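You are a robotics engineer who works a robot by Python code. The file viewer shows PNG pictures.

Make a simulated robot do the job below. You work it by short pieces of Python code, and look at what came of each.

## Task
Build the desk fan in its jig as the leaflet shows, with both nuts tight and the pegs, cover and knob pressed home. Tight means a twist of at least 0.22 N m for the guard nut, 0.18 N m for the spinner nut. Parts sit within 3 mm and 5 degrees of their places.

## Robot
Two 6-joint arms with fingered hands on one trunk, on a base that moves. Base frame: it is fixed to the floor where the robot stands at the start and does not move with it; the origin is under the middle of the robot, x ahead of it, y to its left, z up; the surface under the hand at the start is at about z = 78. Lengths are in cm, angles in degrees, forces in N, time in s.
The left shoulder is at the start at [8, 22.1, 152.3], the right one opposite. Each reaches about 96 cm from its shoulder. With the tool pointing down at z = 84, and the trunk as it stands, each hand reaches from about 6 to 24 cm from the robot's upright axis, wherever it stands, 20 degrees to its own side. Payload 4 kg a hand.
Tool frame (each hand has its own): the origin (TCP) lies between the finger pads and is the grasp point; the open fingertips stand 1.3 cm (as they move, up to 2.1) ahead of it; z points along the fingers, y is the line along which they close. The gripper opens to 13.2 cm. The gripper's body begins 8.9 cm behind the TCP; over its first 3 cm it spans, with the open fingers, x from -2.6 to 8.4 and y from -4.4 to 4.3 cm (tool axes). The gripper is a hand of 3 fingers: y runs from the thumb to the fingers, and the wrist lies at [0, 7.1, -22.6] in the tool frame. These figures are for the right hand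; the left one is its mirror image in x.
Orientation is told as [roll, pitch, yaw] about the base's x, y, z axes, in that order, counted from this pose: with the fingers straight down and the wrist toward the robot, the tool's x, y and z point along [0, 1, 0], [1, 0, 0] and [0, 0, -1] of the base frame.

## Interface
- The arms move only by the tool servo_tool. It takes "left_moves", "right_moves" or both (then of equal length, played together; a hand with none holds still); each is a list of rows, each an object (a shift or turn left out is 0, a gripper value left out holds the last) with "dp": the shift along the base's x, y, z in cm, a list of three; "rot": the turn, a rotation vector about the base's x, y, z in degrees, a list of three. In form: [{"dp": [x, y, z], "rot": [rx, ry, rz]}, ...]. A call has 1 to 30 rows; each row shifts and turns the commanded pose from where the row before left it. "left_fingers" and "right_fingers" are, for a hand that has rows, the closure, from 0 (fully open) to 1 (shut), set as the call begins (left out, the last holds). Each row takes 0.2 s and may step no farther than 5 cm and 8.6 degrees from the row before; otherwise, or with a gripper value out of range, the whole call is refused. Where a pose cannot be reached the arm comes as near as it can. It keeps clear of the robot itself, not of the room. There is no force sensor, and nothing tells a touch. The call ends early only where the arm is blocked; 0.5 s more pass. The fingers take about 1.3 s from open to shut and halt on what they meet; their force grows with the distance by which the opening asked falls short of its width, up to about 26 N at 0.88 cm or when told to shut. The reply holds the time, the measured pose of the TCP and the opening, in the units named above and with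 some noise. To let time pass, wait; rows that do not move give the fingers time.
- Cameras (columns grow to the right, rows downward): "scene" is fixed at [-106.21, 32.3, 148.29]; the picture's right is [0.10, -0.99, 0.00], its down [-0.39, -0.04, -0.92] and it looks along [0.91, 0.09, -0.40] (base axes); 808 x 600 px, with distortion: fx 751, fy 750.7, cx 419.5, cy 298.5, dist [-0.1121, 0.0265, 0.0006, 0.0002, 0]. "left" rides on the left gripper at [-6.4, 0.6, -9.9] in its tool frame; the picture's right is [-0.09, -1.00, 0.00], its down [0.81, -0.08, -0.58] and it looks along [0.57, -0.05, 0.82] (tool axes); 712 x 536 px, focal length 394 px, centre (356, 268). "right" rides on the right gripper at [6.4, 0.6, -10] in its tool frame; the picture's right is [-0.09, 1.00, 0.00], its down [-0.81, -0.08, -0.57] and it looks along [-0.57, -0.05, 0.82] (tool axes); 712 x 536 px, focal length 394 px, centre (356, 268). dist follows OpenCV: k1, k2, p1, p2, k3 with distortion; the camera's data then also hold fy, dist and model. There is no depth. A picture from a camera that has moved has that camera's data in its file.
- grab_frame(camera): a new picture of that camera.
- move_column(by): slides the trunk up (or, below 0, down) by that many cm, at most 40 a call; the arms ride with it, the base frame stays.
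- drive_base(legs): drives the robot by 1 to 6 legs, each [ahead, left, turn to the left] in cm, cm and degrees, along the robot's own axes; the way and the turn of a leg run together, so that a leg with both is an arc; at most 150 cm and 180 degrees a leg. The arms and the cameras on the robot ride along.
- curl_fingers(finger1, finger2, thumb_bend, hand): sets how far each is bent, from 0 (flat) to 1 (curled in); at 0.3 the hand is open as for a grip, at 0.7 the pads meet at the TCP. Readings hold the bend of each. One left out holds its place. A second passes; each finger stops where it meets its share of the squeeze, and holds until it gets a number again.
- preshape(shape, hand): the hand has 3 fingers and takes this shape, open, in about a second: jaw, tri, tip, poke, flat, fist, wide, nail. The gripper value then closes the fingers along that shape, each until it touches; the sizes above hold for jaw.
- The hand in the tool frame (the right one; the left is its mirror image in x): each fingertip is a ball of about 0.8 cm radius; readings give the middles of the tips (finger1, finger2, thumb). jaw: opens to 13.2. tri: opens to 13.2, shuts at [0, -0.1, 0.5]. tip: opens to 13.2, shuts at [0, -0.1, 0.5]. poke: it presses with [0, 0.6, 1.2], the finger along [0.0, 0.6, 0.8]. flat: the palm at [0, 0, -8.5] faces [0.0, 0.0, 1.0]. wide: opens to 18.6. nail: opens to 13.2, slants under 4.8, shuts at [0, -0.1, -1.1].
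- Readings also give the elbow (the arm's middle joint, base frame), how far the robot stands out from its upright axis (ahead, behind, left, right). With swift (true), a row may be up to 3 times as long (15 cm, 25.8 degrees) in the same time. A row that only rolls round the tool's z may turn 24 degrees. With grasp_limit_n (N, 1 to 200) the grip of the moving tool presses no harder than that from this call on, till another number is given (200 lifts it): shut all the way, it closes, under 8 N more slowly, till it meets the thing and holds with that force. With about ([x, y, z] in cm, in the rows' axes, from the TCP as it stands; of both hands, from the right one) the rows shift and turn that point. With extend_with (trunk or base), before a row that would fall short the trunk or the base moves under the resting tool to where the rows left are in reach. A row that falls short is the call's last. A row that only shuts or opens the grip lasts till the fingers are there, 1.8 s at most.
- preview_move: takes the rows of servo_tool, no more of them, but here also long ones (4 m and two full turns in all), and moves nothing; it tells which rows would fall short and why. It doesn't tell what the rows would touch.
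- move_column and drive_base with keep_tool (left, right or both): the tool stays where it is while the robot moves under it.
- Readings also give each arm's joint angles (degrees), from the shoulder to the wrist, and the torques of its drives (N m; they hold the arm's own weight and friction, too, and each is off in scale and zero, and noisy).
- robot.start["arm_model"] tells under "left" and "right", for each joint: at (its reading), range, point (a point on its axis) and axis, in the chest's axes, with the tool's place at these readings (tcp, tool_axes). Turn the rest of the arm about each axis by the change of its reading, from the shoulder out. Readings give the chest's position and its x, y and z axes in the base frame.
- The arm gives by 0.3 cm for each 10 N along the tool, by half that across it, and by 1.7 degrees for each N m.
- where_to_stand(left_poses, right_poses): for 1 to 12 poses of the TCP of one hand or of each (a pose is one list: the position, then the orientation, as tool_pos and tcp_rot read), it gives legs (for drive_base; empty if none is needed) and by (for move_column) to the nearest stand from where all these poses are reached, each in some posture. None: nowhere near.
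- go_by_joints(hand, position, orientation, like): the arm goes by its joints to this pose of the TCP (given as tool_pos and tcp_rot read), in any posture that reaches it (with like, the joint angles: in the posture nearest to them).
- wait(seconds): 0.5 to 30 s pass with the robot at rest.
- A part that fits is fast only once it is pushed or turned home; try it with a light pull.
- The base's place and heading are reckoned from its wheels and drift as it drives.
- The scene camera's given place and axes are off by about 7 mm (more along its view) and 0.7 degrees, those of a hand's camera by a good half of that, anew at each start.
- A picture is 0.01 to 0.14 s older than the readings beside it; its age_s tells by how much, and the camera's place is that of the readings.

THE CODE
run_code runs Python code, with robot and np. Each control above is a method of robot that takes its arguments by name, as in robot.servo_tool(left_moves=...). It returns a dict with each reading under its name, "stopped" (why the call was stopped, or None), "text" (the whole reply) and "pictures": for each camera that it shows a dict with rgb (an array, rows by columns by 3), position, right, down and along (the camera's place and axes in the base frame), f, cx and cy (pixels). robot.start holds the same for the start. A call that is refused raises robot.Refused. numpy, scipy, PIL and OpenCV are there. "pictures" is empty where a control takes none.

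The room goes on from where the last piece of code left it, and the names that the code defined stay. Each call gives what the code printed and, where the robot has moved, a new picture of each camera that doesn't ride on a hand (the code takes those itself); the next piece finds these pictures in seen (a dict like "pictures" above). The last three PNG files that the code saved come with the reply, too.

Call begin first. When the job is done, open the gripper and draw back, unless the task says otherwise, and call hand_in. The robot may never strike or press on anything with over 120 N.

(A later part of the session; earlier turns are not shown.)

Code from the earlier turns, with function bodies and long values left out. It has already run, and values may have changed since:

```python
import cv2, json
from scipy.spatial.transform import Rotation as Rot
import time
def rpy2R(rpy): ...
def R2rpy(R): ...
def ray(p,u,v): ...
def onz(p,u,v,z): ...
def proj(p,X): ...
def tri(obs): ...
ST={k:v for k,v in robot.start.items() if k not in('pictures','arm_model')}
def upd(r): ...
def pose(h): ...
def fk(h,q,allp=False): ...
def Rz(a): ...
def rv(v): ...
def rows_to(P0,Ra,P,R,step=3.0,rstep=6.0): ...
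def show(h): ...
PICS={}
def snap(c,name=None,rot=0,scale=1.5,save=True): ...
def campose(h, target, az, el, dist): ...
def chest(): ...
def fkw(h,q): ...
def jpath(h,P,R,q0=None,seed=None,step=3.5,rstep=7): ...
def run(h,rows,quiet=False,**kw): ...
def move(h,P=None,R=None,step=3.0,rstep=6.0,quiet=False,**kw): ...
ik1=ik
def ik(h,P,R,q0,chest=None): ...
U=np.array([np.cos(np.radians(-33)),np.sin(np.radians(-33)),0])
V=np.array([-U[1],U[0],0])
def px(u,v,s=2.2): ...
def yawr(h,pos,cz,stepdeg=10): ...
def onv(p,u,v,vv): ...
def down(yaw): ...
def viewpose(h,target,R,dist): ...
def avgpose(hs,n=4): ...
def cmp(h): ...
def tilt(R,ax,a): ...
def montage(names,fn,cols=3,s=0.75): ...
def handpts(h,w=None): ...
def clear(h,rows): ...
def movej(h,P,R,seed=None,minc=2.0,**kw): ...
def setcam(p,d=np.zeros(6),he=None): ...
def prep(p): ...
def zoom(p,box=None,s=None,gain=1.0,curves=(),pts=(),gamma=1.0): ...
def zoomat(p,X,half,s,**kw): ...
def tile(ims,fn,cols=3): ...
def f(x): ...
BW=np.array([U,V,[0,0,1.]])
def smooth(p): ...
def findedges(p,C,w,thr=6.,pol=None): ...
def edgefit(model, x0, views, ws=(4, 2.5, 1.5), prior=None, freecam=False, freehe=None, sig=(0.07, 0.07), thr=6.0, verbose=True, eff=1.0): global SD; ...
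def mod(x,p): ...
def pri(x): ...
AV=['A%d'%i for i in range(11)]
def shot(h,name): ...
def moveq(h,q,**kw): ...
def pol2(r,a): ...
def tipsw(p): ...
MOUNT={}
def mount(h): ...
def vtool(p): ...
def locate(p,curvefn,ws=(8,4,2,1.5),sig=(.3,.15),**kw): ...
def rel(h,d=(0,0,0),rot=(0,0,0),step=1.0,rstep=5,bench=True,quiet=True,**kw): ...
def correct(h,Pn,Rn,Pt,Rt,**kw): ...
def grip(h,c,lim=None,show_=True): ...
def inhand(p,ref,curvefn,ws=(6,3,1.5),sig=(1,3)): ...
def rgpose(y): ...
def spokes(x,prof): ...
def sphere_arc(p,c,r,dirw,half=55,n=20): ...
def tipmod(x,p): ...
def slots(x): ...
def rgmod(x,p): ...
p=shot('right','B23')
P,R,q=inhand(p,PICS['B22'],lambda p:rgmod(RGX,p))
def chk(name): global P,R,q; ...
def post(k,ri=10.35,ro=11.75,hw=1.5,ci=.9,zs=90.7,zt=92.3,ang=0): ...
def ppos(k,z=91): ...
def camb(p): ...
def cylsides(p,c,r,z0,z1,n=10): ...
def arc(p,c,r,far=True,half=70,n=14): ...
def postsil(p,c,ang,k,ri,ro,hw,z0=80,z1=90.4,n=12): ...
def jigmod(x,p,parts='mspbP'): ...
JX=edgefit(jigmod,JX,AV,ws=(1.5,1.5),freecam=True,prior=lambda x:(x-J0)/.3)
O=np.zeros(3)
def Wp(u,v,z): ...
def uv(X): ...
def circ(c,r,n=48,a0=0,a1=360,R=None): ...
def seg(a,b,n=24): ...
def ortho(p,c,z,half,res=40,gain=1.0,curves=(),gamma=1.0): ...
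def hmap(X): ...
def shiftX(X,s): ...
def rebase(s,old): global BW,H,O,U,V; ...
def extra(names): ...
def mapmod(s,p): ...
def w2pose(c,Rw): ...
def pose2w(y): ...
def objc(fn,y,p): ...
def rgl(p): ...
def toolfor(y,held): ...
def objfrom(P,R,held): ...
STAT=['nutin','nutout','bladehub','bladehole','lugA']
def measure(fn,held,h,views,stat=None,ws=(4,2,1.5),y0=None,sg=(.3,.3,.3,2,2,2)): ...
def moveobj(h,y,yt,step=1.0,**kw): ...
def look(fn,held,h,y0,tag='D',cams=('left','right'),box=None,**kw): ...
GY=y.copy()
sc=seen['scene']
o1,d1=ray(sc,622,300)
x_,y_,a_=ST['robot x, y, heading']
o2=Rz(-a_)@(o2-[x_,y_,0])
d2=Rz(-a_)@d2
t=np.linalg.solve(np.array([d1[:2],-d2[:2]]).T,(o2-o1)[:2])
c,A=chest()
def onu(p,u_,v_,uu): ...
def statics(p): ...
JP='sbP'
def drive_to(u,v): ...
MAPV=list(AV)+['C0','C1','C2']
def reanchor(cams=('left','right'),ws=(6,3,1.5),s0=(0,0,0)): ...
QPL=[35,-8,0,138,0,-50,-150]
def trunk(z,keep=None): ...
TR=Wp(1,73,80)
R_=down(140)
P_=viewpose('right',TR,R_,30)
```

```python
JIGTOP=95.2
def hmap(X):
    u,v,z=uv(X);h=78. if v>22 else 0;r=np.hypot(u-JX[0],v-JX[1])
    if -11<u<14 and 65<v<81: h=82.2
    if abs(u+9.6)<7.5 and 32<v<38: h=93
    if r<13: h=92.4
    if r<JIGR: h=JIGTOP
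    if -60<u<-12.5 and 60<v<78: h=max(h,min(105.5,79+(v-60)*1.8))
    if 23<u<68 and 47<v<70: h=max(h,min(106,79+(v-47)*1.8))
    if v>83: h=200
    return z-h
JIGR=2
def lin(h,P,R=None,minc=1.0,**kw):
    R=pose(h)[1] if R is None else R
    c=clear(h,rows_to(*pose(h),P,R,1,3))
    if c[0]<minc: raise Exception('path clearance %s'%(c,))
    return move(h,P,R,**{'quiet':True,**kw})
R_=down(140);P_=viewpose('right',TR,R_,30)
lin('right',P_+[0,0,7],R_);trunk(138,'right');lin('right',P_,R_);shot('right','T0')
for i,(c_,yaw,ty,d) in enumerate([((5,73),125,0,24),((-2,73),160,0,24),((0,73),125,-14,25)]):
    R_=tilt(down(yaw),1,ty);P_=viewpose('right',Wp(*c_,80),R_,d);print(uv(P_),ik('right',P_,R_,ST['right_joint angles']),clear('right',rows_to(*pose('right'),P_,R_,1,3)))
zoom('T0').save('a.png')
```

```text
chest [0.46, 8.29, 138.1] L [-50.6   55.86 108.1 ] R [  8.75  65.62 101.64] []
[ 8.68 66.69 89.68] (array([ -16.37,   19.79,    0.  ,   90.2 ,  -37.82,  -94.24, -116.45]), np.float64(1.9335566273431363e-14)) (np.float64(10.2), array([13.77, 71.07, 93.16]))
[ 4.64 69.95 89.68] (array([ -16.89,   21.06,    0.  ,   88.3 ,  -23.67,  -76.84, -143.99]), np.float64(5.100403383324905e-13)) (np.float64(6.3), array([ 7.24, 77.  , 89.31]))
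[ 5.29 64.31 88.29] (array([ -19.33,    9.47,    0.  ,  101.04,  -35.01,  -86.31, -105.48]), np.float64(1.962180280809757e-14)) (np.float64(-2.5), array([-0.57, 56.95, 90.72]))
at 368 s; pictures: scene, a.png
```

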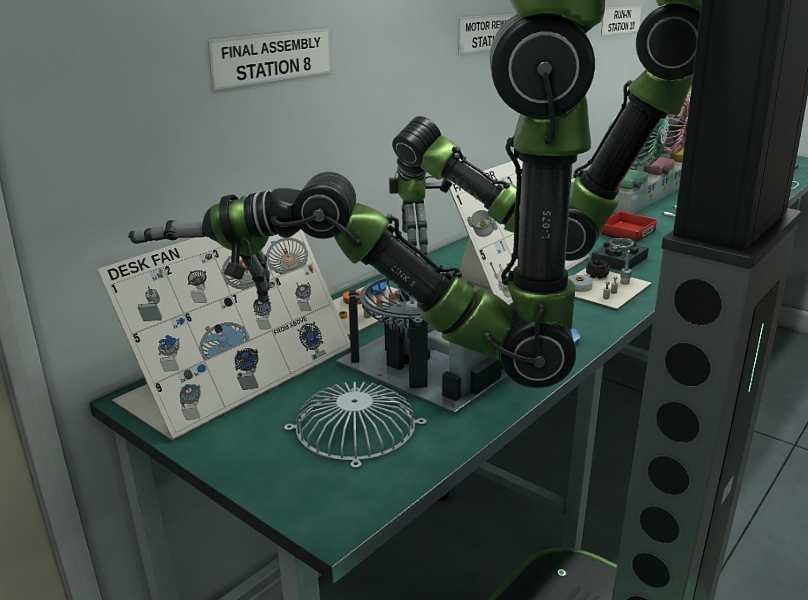

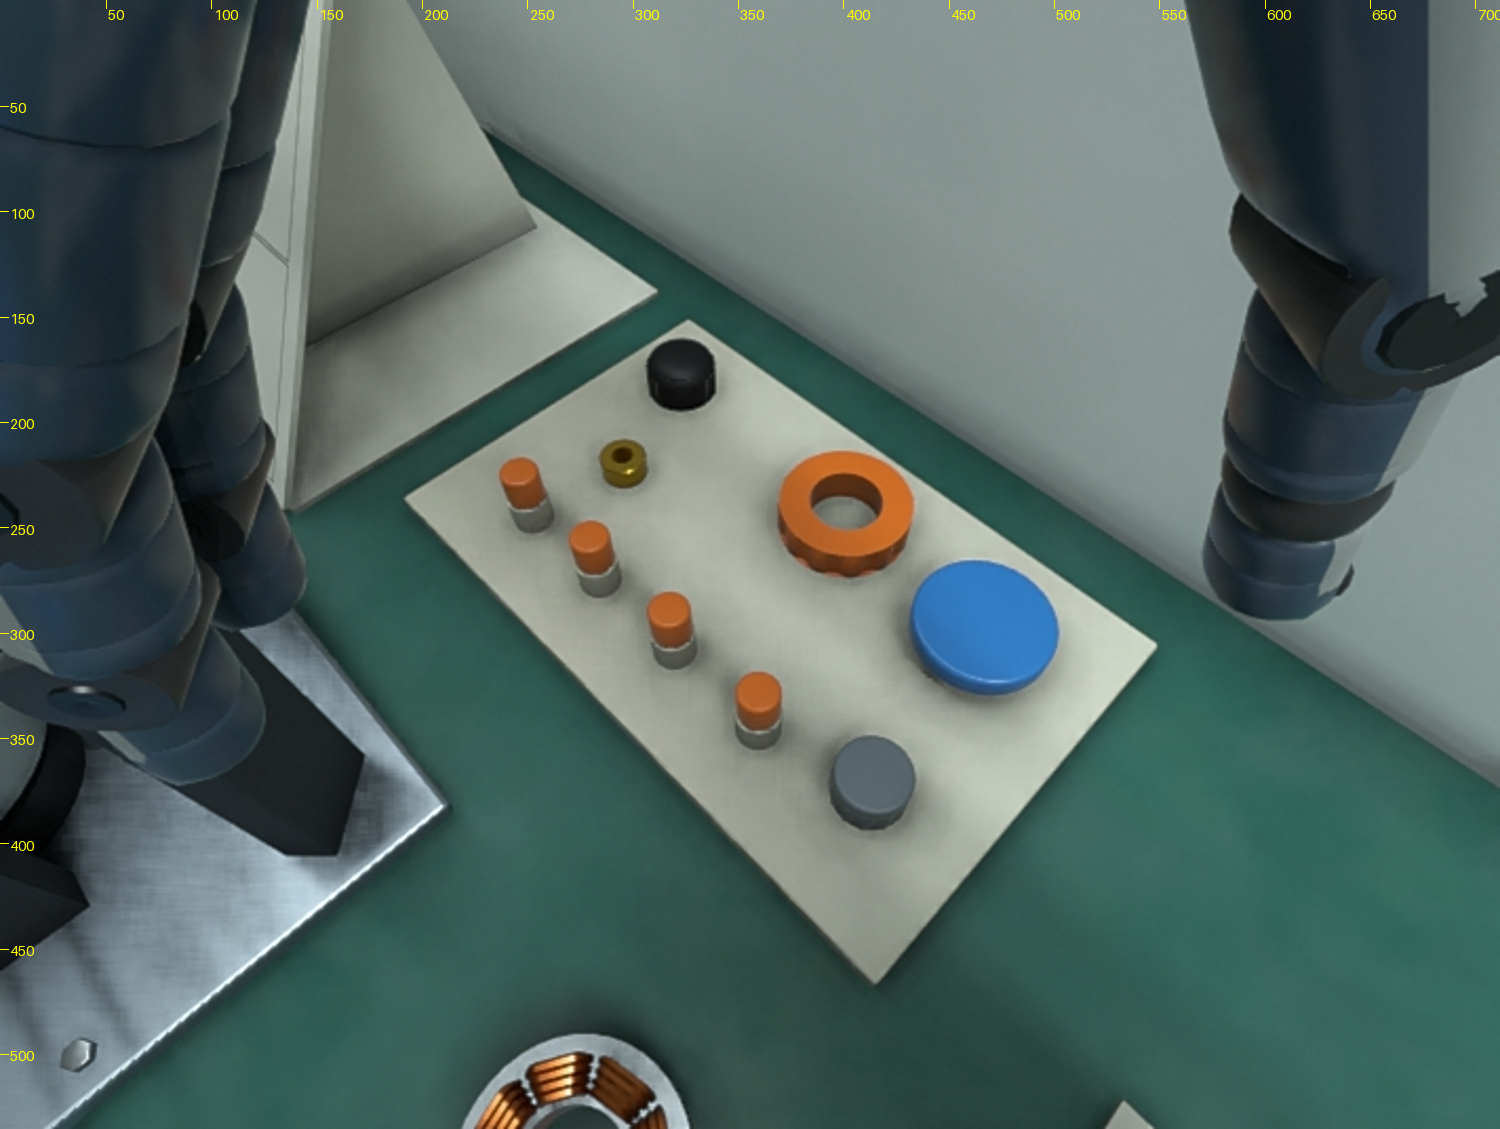

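```python
grip('right',1-10/13.2)
for i,(c_,yaw,ty,d) in enumerate([((5,73),125,0,24),((-2,73),160,0,24),((2,73),165,-22,24)]):
    R_=tilt(down(yaw),1,ty);P_=viewpose('right',Wp(*c_,80),R_,d);print(uv(P_))
    lin('right',P_,R_);shot('right','T%d'%(i+1))
zoom('T1',(100,120,560,440)).save('a.png');zoom('T2',(130,120,590,440)).save('b.png');zoom('T3',(130,140,590,440)).save('c.png')
```

```text
grip 0.24242424242424243 open 10.02 [0.4, 0.4, 0.39] [[1.18, 5.67, 0.52], [-1.22, 5.83, 0.48], [-0.01, -5.81, 0.51]]
[ 8.68 66.69 89.68]
[ 4.64 69.95 89.68]
[11.87 69.73 86.25]
Traceback (most recent call last):
  File "code66", line 5, in <module>
    lin('right',P_,R_);shot('right','T%d'%(i+1))
    ~~~^^^^^^^^^^^^^^^
  File "code65", line 17, in lin
    if c[0]<minc: raise Exception('path clearance %s'%(c,))
                  ^^^^^^^^^^^^^^^^^^^^^^^^^^^^^^^^^^^^^^^^^
Exception: path clearance (np.float64(-11.7), array([24.18, 66.43, 95.12]))
at 374 s; pictures: scene
```

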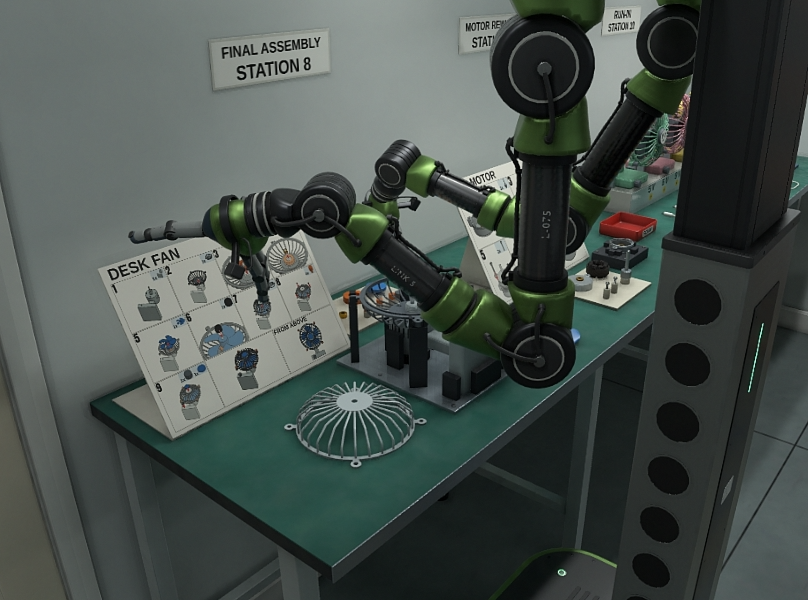

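```python
R_=tilt(down(160),1,-18);P_=viewpose('right',Wp(-1,73,80.5),R_,22.5);print(uv(P_))
lin('right',P_,R_);shot('right','T3')
zoom('T1',(100,120,560,440)).save('a.png');zoom('T2',(130,120,590,480)).save('b.png');zoom('T3',(130,140,620,500)).save('c.png')
```

```text
[ 7.02 69.52 86.55]
at 376 s; pictures: scene, a.png, b.png, c.png
```

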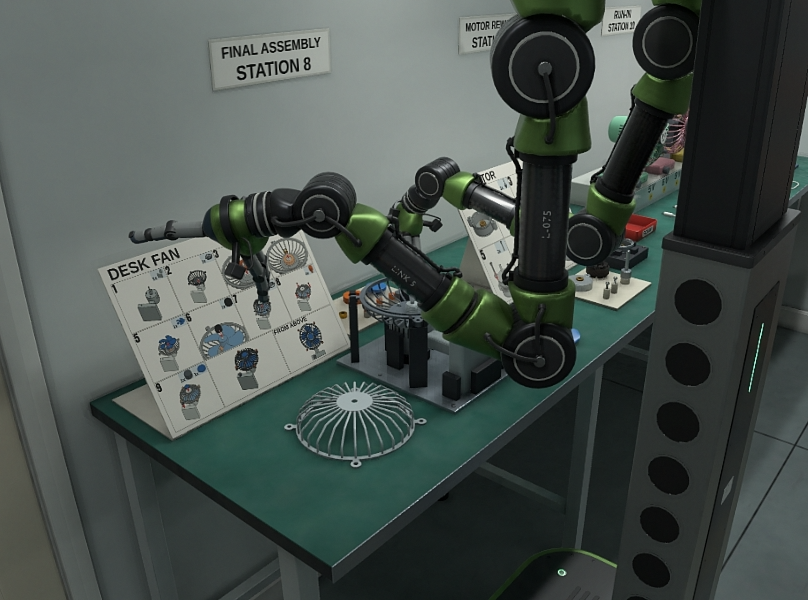

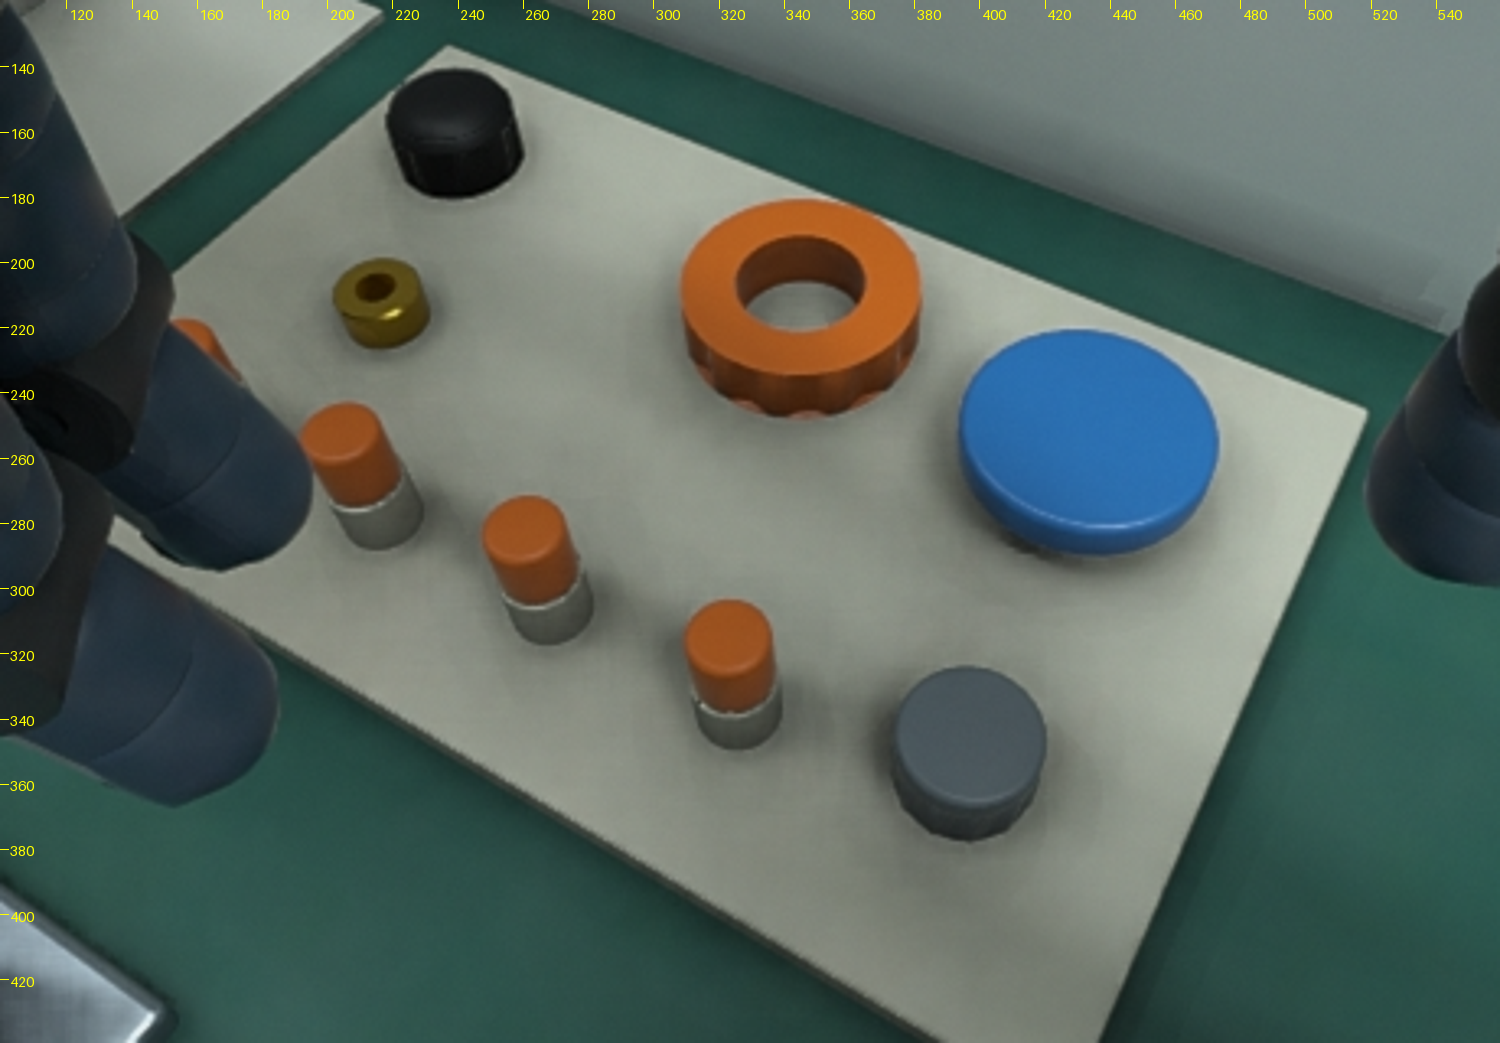

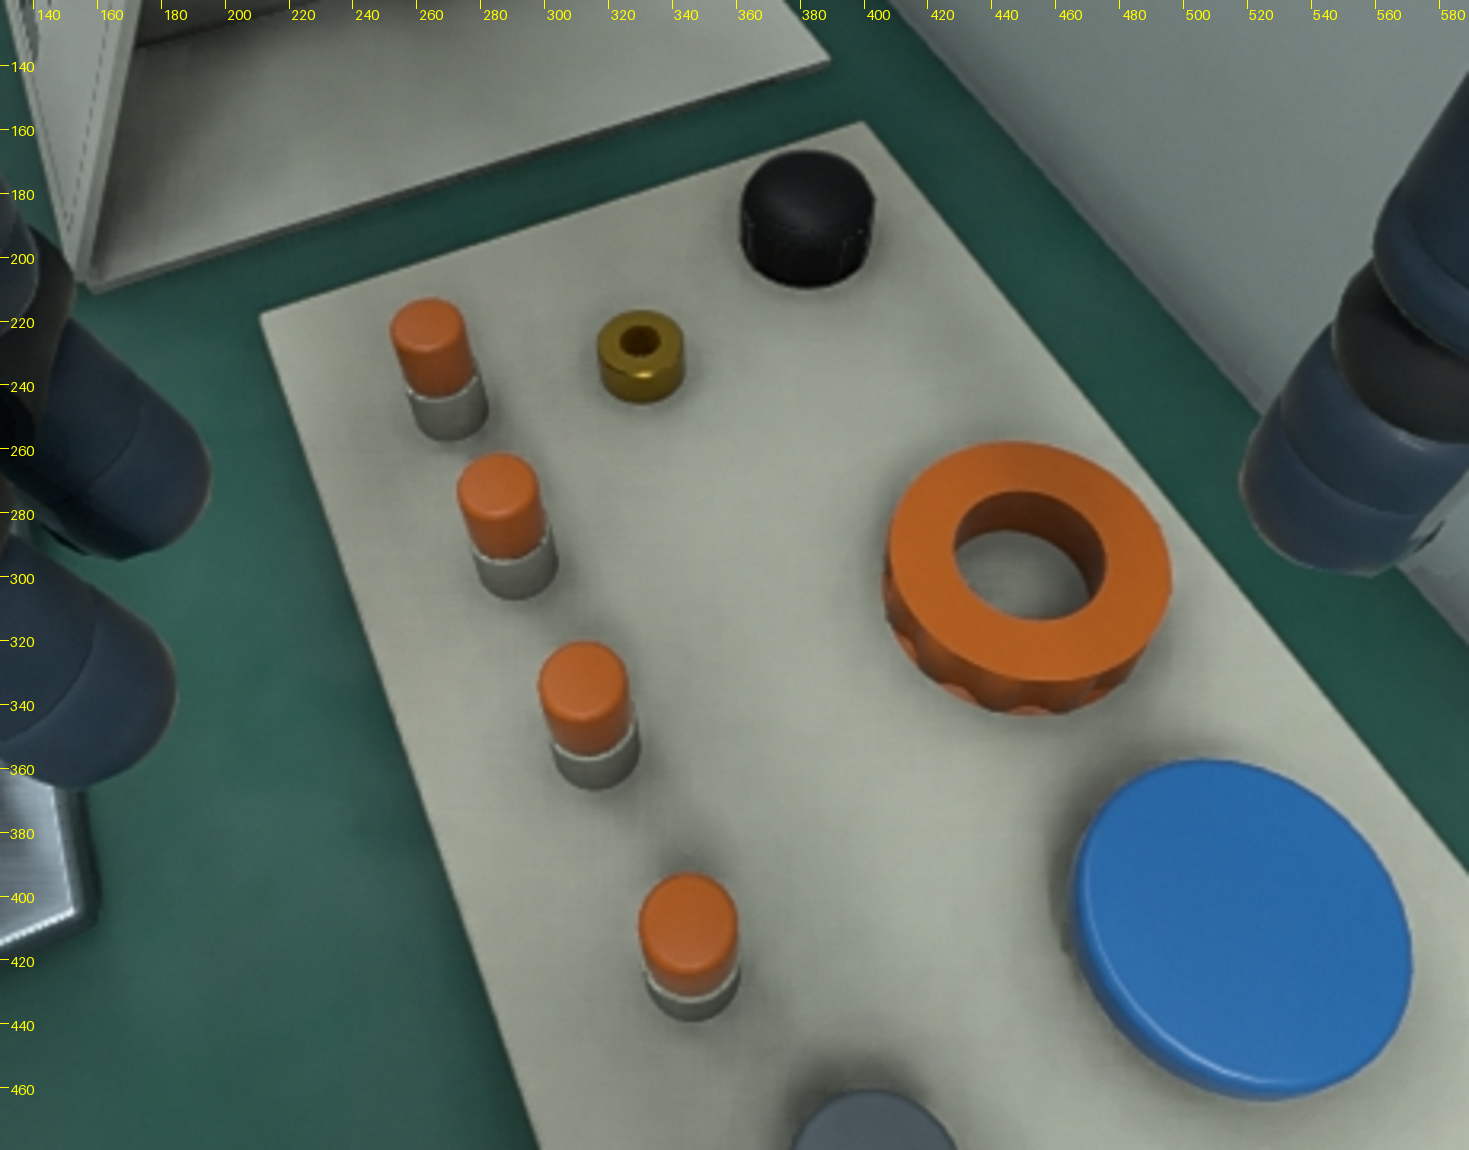

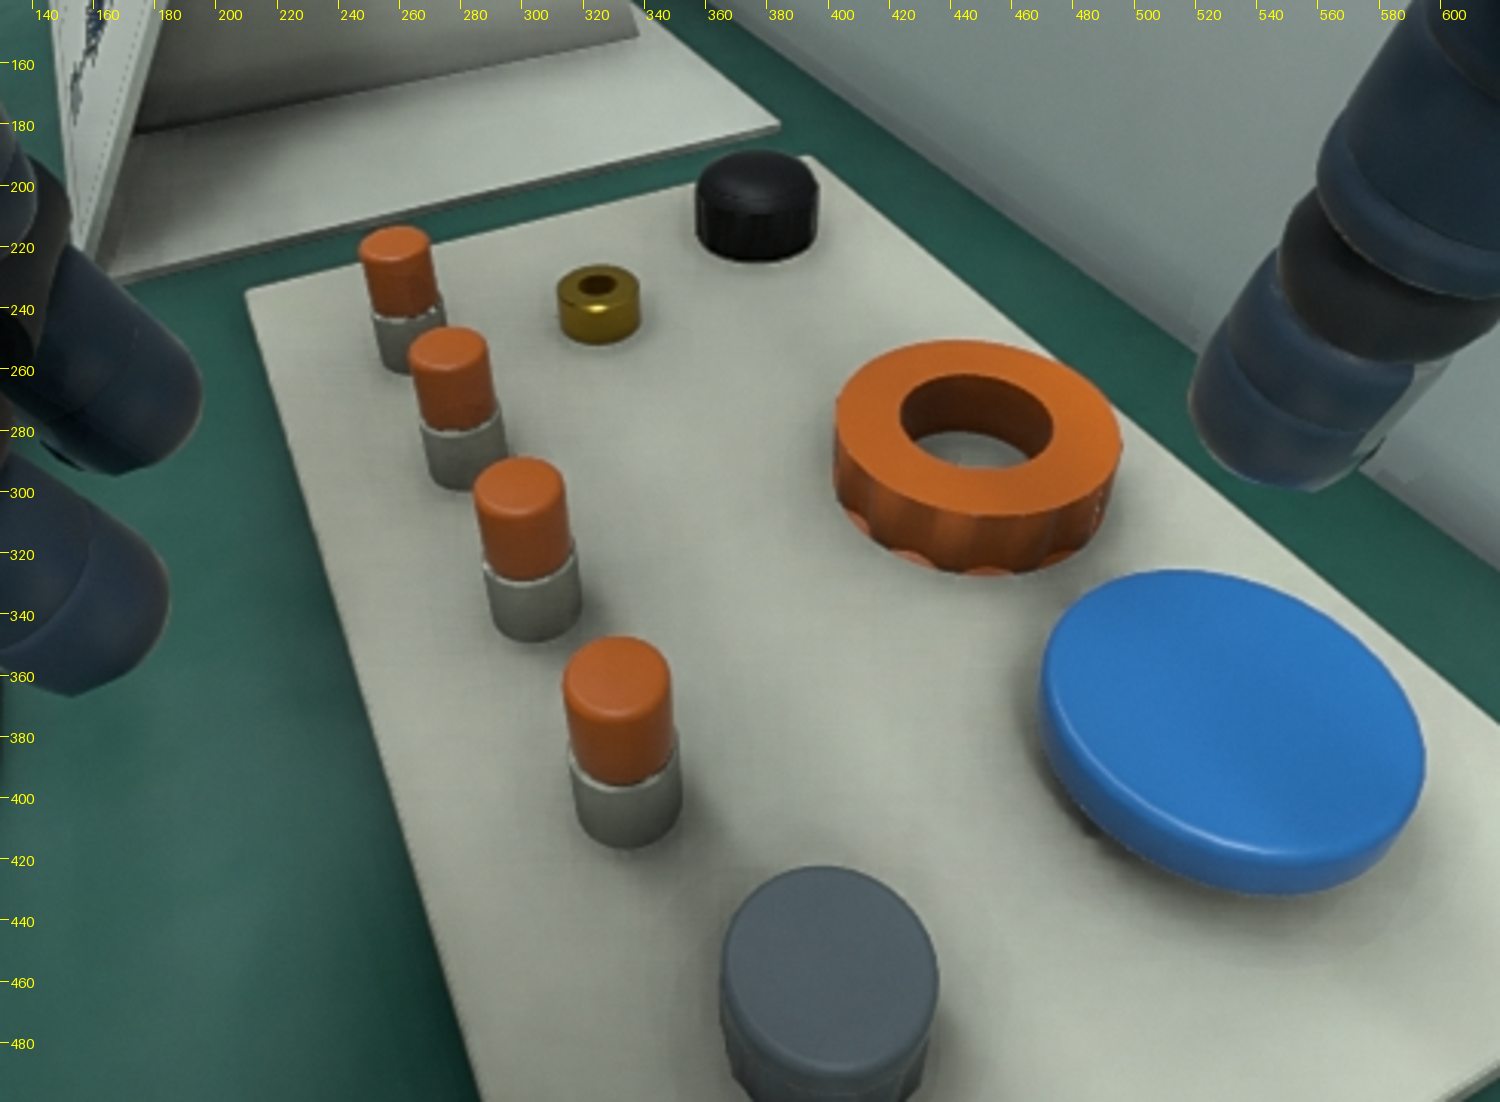

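```python
CV_={'T1':(3.261,100,120),'T2':(3.194,130,120),'T3':(3.061,130,140)}
PT=dict(spin=dict(T1=(448,103),T2=(806,190),T3=(757,172)),spacer=dict(T1=(375,288),T2=(640,341),T3=(598,284)),peg1=dict(T2=(428,324),T3=(395,245)),peg2=dict(T1=(340,433),T2=(498,484),T3=(448,348)),peg3=dict(T1=(525,529),T2=(583,680),T3=(519,486)),peg4=dict(T1=(728,637),T2=(688,922),T3=(617,677)),knob=dict(T1=(970,737),T3=(830,970)),cover=dict(T1=(1088,428),T2=(1243,922),T3=(1235,712)),nut=dict(T1=(800,284),T2=(1030,555),T3=(977,420)))
I0={}
for n,d in PT.items():
    X,e=tri([(PICS[v],u_/CV_[v][0]+CV_[v][1]-.5,v_/CV_[v][0]+CV_[v][2]-.5) for v,(u_,v_) in d.items()]);I0[n]=uv(X);print(n,uv(X),e)
def cyl(p,c,r,z0,z1,fil=0.0,n=16,ns=5,bottom=True,top=True):
    L=cylsides(p,c,r,z0+.12,z1-fil-.1,ns)
    if top: L+=[arc(p,np.r_[c[:2],z1-.3*fil],r-.3*fil,True,75,n)]
    if bottom: L+=[arc(p,np.r_[c[:2],z0],r,False,75,n)]
    return L
ITEMS=['nut','spin','spacer','peg1','peg2','peg3','peg4','knob','cover']
# shared sizes
SZ0=dict(zt=78.72,nut_r=2.47,nut_ri=1.32,nut_z=80.05,spin_r=1.45,spin_z=80.5,sp_r=.85,sp_ri=.4,sp_z=79.62,peg_r=.63,peg_z0=80.0,peg_z=81.3,hold_r=.7,knob_r=1.2,knob_z=80.2,cov_r=2.5,cov_z0=79.9,cov_z=80.55,e0=-10.55,e1=12.6,e2=65.3,e3=80.3,ta=0.1)
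def itemc(n,c,z,p):
    if n=='nut': return [circ(np.r_[c,z['nut_z']],z['nut_ri'],30),circ(np.r_[c,z['nut_z']],z['nut_r'],50),arc(p,np.r_[c,z['zt']],z['nut_r'],False,70,20)]
    if n=='spin': return cyl(p,c,z['spin_r'],z['zt'],z['spin_z'],.3)
    if n=='spacer': return cyl(p,c,z['sp_r'],z['zt'],z['sp_z'],.08,12,4)+[circ(np.r_[c,z['sp_z']],z['sp_ri'],14)]
    if n.startswith('peg'): return cyl(p,c,z['peg_r'],z['peg_z0'],z['peg_z'],.12,10,5)
    if n.startswith('hold'): return cyl(p,c,z['hold_r'],z['zt'],z['peg_z0'],0,10,5,top=False)
    if n=='knob': return cyl(p,c,z['knob_r'],z['zt'],z['knob_z'],.1)
    if n=='cover': return cyl(p,c,z['cov_r'],z['cov_z0'],z['cov_z'],.12,30,3)
def trayedges(z,p):
    Rr=Rz(z['ta']);c=np.array([0,72,0]);f=lambda a,b:Rr@(np.array([a,b,z['zt']])-c)+c
    return [seg(f(z['e0'],66),f(z['e0'],79.5),24),seg(f(-10,z['e3']),f(12,z['e3']),30)]
def traymod(x,p):
    C=x[:18].reshape(-1,2);z=dict(zip(SZ0,x[18:]));L=trayedges(z,p)
    for n,c in zip(ITEMS,C):
        L+=itemc(n,c,z,p)
        if n.startswith('peg'): L+=itemc('hold',c,z,p)
    return L
xt0=np.r_[np.ravel([I0[n][:2] for n in ITEMS]),list(SZ0.values())]
TV=['T0','T1','T2','T3','A1','A2','A5']
for v in('A1','A2','A5'): PICS[v]['fixed']=True
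t0=time.time()
xt=edgefit(traymod,xt0,TV,ws=(4,2,1.5),freecam=True,prior=lambda x:(x-xt0)/.5);print(time.time()-t0)
TP=dict(zip(ITEMS,xt[:18].reshape(-1,2)));SZ=dict(zip(SZ0,xt[18:]));print(TP,{k:round(float(v),2) for k,v in SZ.items()})
zoom('T3',(130,140,620,500),curves=[np.concatenate(traymod(xt,PICS['T3']))]).save('c.png');print([PICS[v]['d'] for v in TV[:4]])
```

```text
spin [-7.8  77.46 80.38] [array([-0.2, -0.8]), array([-0.2,  0.5]), array([-0. ,  0.4])]
spacer [-6.02 72.69 79.62] [array([ 0. , -0.9]), array([-0.8,  0.3]), array([0.4, 0.5])]
peg1 [-6.74 68.72 81.35] [array([-0.9,  0.1]), array([ 0.9, -0.1])]
peg2 [-2.62 68.68 81.38] [array([-0.3, -0.9]), array([-1. ,  0.7]), array([0.9, 0.4])]
peg3 [ 1.49 68.67 81.4 ] [array([-0.3, -0.5]), array([-0.9,  0.6]), array([1. , 0.2])]
peg4 [ 5.52 68.67 81.34] [array([-0. , -0.2]), array([-0.9,  0.2]), array([0.9, 0.1])]
knob [ 9.42 69.63 79.95] [array([-0. ,  0.3]), array([ 0.3, -0.5])]
cover [ 8.63 76.42 79.9 ] [array([1.6, 0.6]), array([-0.7, -1.5]), array([-1. , -0.4])]
nut [ 1.86 76.98 79.93] [array([ 0.5, -0.9]), array([-1.1, -0. ]), array([0.1, 0.7])]
n [550, 509, 548, 538, 491, 452, 485] med [0.09 0.1  0.12 0.14 0.18 0.14 0.16]
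60.16299629211426
{'nut': array([ 2.21, 76.95]), 'spin': array([-7.61, 77.57]), 'spacer': array([-5.66, 72.73]), 'peg1': array([-6.29, 68.75]), 'peg2': array([-2.25, 68.75]), 'peg3': array([ 1.79, 68.75]), 'peg4': array([ 5.83, 68.76]), 'knob': array([ 9.71, 69.72]), 'cover': array([ 8.86, 76.31])} {'zt': 78.67, 'nut_r': 2.47, 'nut_ri': 1.33, 'nut_z': 80.04, 'spin_r': 1.45, 'spin_z': 80.21, 'sp_r': 0.89, 'sp_ri': 0.41, 'sp_z': 79.63, 'peg_r': 0.69, 'peg_z0': 80.07, 'peg_z': 81.44, 'hold_r': 0.75, 'knob_r': 1.23, 'knob_z': 80.2, 'cov_r': 2.4, 'cov_z0': 79.52, 'cov_z': 80.31, 'e0': -10.72, 'e1': 12.6, 'e2': 65.3, 'e3': 80.76, 'ta': 0.02}
[array([ 0.13, -0.19, -0.06, -0.08,  0.05,  0.17]), array([ 0.29, -0.05, -0.02,  0.  , -0.05,  0.03]), array([ 0.28, -0.08, -0.18,  0.02,  0.1 ,  0.18]), array([ 0.28,  0.04, -0.14,  0.04, -0.01,  0.16])]
at 376 s; pictures: c.png
```

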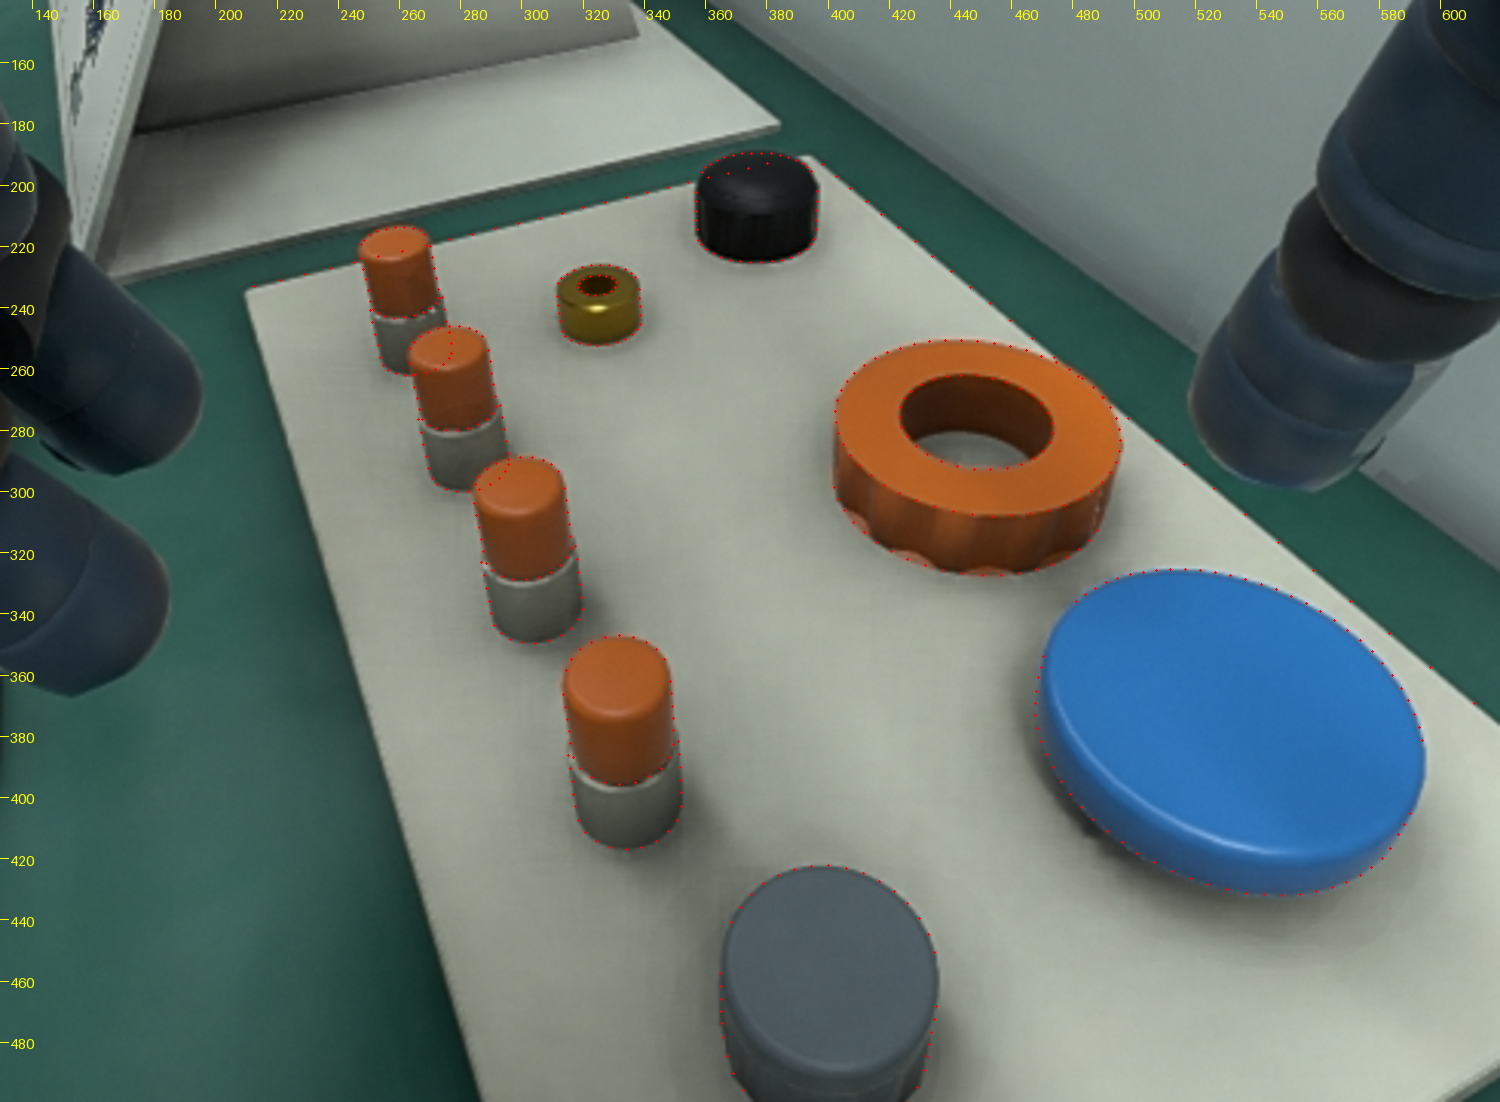

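```python
ONTRAY=set(ITEMS);MAPV+=['T0','T1','T2','T3']
def traystat(p,skip=()):
    L=trayedges(SZ,p)
    for n in ITEMS:
        if n in ONTRAY and n not in skip: L+=itemc(n,TP[n],SZ,p)
        if n.startswith('peg'): L+=itemc('hold',TP[n],SZ,p)
    return L
def fingermask(p,grow=0.35):
    # rough mask of the own fingers
    h=p['h'];t,Rm=MOUNT[h];m=np.ones(p['rgb'].shape[:2],np.uint8)
    def pr(X): c=Rm.T@(X-t);return c,np.array([p['cx']+p['f']*c[0]/c[2],p['cy']+p['f']*c[1]/c[2]])
    for i,tp in enumerate(p['tips']):
        s=1 if i<2 else -1;w=abs(tp[1]);ky=min(3.9+.52*w,w+3.4) if w<7.5 else w-.3
        ch=[(tp,.85),(np.array([tp[0],s*(w+.42*(ky-w)),tp[2]-1.2]),1.0),(np.array([tp[0],s*ky,-3.0]),1.2),(np.array([tp[0],s*(ky*.55+1),-8.5]),1.3)]
        for (a,ra),(b,rb) in zip(ch,ch[1:]):
            for f_ in np.linspace(0,1,12):
                c,q_=pr(a+(b-a)*f_)
                if c[2]>1: cv2.circle(m,(int(q_[0]),int(q_[1])),int((ra+(rb-ra)*f_+grow*.3)*p['f']/c[2]),0,-1)
    p['mask']=m.astype(bool);return p
_shot=shot
def shot(h,name): return fingermask(_shot(h,name))
DG={'left':np.zeros(6),'right':np.zeros(6)}
def where(h,curves,name=None,ws=(7,3,1.5),**kw):
    p=shot(h,name or 'W'+h);p['d']=DG[h].copy();setcam(p,p['d'])
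    P,R=locate(p,curves,ws=ws,verbose=False,**kw);DG[h]=np.r_[p['d'][:3]*.7,0,0,0];return P,R,p
def servo_to(h,Pt,Rt,curves,tol=.07,n=4,step=1.0,first=None):
    for i in range(n):
        P,R,p=first if (i==0 and first) else where(h,curves)
        e=P-Pt;w=Rot.from_matrix(R@Rt.T).as_rotvec(degrees=True);print(' err',e@BW.T,w@BW.T)
        if np.linalg.norm(e)<tol and np.linalg.norm(w)<.6 or i==n-1: break
        correct(h,P,R,Pt,Rt,step=step)
    return P,R,p
def showp(p,curves,fn='a.png',box=None,gain=1.3,masked=True):
    C=np.concatenate([c[0] if isinstance(c,tuple) else c for c in curves])
    if masked and 'mask' in p:
        q_=np.round(proj(p,C)).astype(int);ok=p['mask'][np.clip(q_[:,1],0,535),np.clip(q_[:,0],0,711)];cs=[C[ok],C[~ok]] if (~ok).any() else [C]
    else: cs=[C]
    im=zoom(p,box,curves=cs,gain=gain)
    if fn: im.save(fn)
    return im
DG['right'][:3]=[.28,-.05,-.12]
Rg=down(125);Pg=Wp(*TP['nut'],80.08)-Rg@[0,.08,0]
grip('right',1-6.6/13.2)
lin('right',Pg+Wp(0,-1.5,7)-O,Rg);trunk(132,'right')
lin('right',Pg+[0,0,3]-DG['right'][:3],Rg)
P,R,p=where('right',traystat);print(uv(P),R2rpy(R),uv(Pg));showp(p,traystat(p))
```

```text
grip 0.5 open 6.52 [0.5, 0.5, 0.5] [[1.24, 4.15, 0.51], [-1.23, 3.99, 0.55], [-0.06, -4.19, 0.38]]
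chest [0.62, 8.4, 132.13] L [-50.72  55.8  102.02] R [ 2.38 75.6  87.02] []
Traceback (most recent call last):
  File "code69", line 46, in <module>
    lin('right',Pg+[0,0,3]-DG['right'][:3],Rg)
    ~~~^^^^^^^^^^^^^^^^^^^^^^^^^^^^^^^^^^^^^^^
  File "code65", line 17, in lin
    if c[0]<minc: raise Exception('path clearance %s'%(c,))
                  ^^^^^^^^^^^^^^^^^^^^^^^^^^^^^^^^^^^^^^^^^
Exception: path clearance (np.float64(-0.3), array([-1.96, 75.6 , 82.65]))
at 381 s; pictures: scene
```

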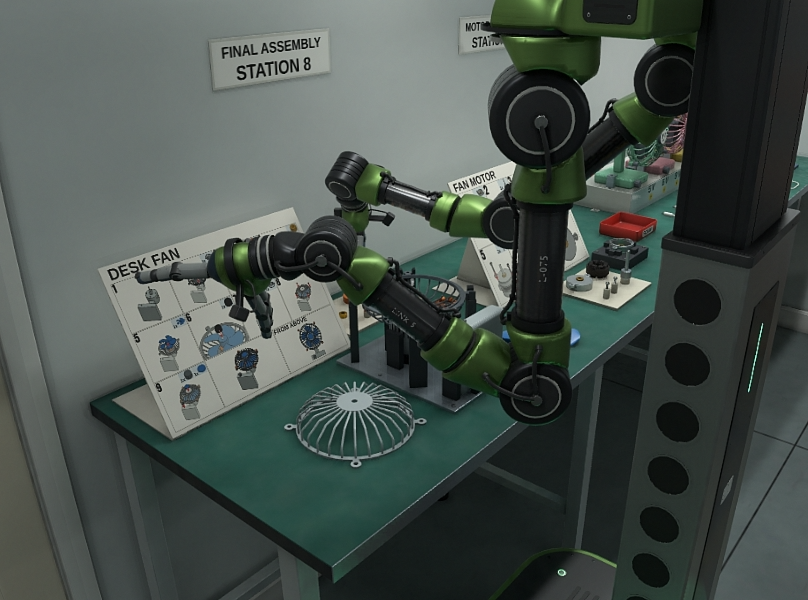

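```python
move('right',Pg+[0,0,2.5]-DG['right'][:3],Rg,step=1.5,quiet=True)
P,R,p=where('right',traystat);print(uv(P),R2rpy(R),uv(Pg));showp(p,traystat(p))
```

```text
[ 2.   76.97 82.41] [   0.02   -0.21 -178.66] [ 2.27 77.   80.08]
at 383 s; pictures: scene, a.png
```

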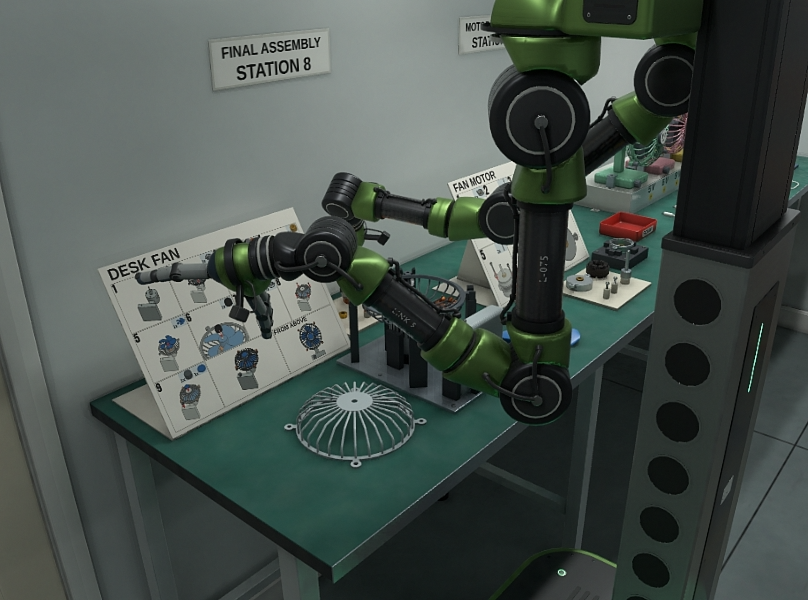

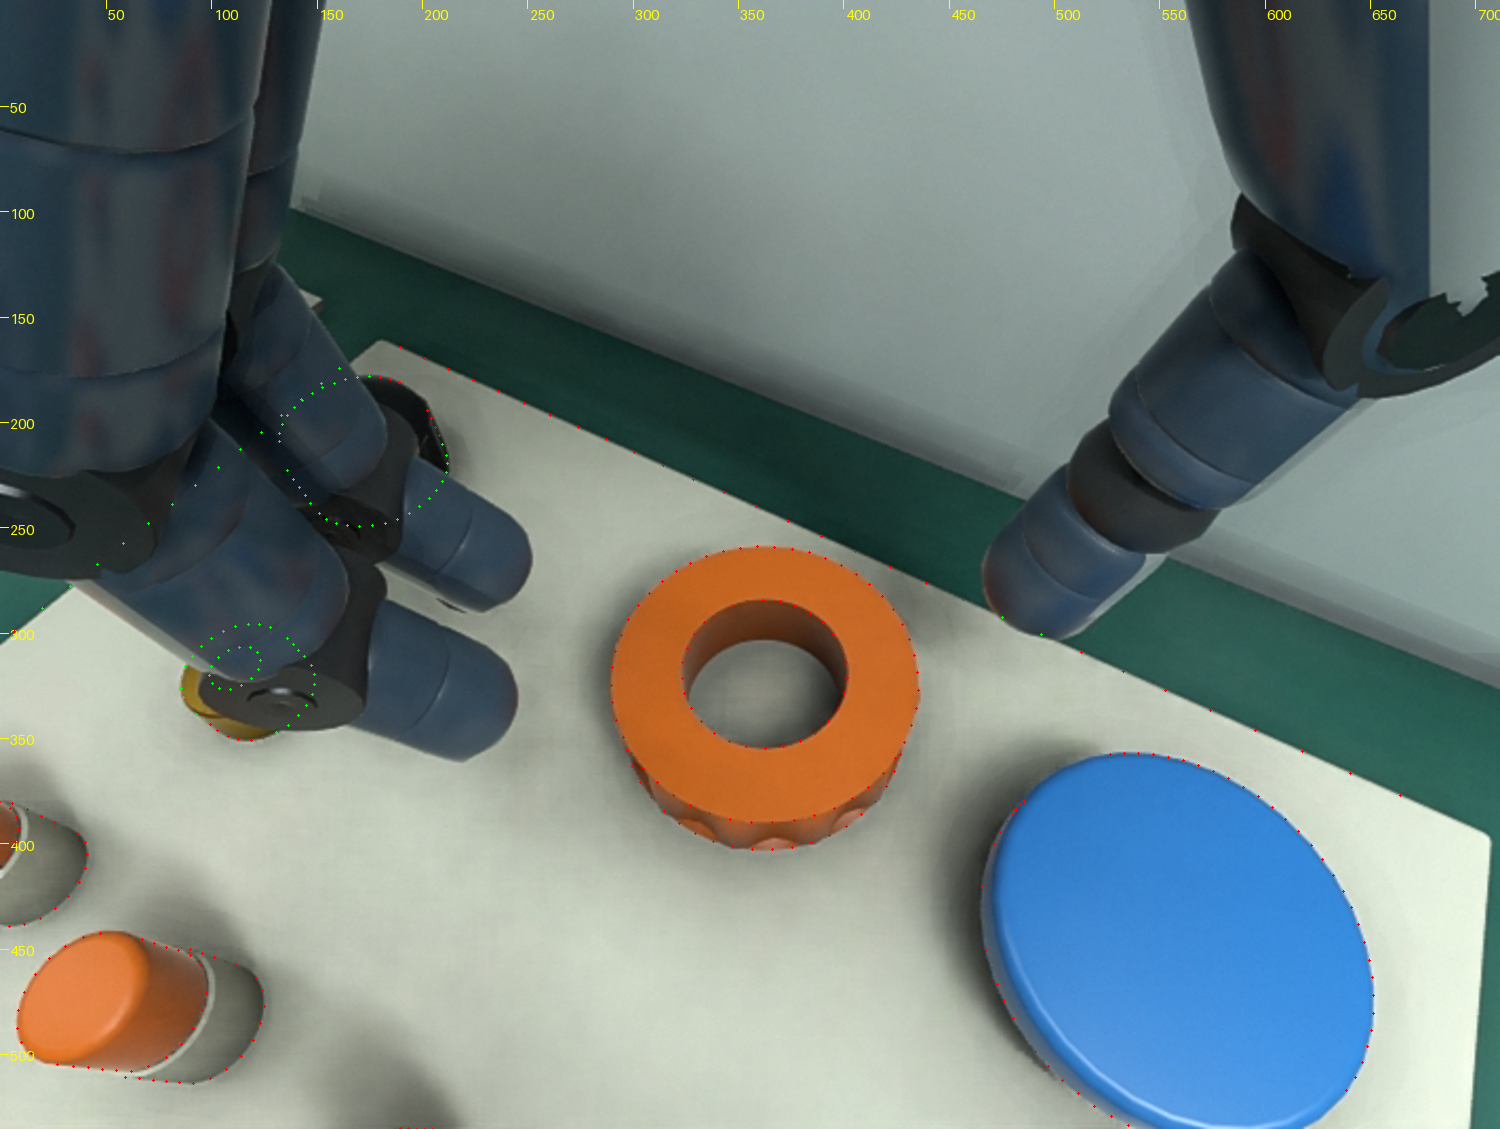

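```python
P,R,p=servo_to('right',Pg,Rg,traystat,first=(P,R,p),step=.7)
grip('right',1,lim=7);upd(robot.wait(seconds=1))
ONTRAY.discard('nut')
def nutl(p):
    h=SZ['nut_z']-SZ['zt'];return [circ([0,0,h],SZ['nut_ri'],36),circ([0,0,h],SZ['nut_r'],60),arc(p,[0,0,0],SZ['nut_r'],False,60,20),arc(p,[0,0,0],SZ['nut_ri'],True,40,10)]
def held_from(p,y):
    P,R=vtool(p);c,Rw=pose2w(y);return R.T@(c-P),R.T@Rw
def fit_held(p,fn,held,stat=None,sg=(.15,.15,.1,2,2,.01),ws=(5,2.5,1.5)):
    y0=objfrom(*vtool(p),held)
    if stat: y=edgefit(lambda y,p:objc(fn,y,p)+stat(p),y0,[p],ws=ws,freecam=True,sig=(.2,.12),prior=lambda y:(y-y0)/sg)
    else: y=edgefit(lambda y,p:objc(fn,y,p),y0,[p],ws=ws,prior=lambda y:(y-y0)/sg)
    hd=held_from(p,y);print('held',hd[0],'axis',hd[1][:,2]*57.3,'pose',y);return hd,y
P,R,p=where('right',traystat)
HELD,y=fit_held(p,nutl,held_from(p,np.r_[TP['nut'],SZ['zt'],0,0,0]),traystat)
rel('right',(0,0,2),step=.5);rel('right',(0,-1,5),step=1.5)
p=shot('right','N0');HELD,y=fit_held(p,nutl,HELD);print(ST['right_fingertips'],ST['right_opening'])
showp(p,objc(nutl,y,p))
```

```text
err [-0.28 -0.03  2.33] [-0.13  0.16  0.04]
 err [-0.01  0.07  0.03] [-0.05  0.22  0.08]
 err [0.06 0.02 0.04] [ 0.19 -0.2   0.1 ]
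 err [-0.05 -0.01 -0.02] [-0.17  0.12  0.07]
grip 1 open 4.38 [0.57, 0.57, 0.57] [[1.22, 3.04, 0.44], [-1.19, 3.05, 0.58], [-0.02, -3.02, 0.35]]
n [231] med [0.16]
held [0.06 0.09 1.32] axis [ -0.45   0.87 -57.29] pose [ 2.18 76.9  78.73 -0.13 -0.83  0.  ]
n [107] med [0.27]
held [0.05 0.1  1.33] axis [ -0.04   0.09 -57.3 ] pose [ 2.03 75.61 85.86 -0.2   0.01 -0.12]
[[1.22, 3.04, 0.44], [-1.19, 3.05, 0.58], [-0.02, -3.02, 0.35]] 4.37
at 393 s; pictures: scene, a.png
```

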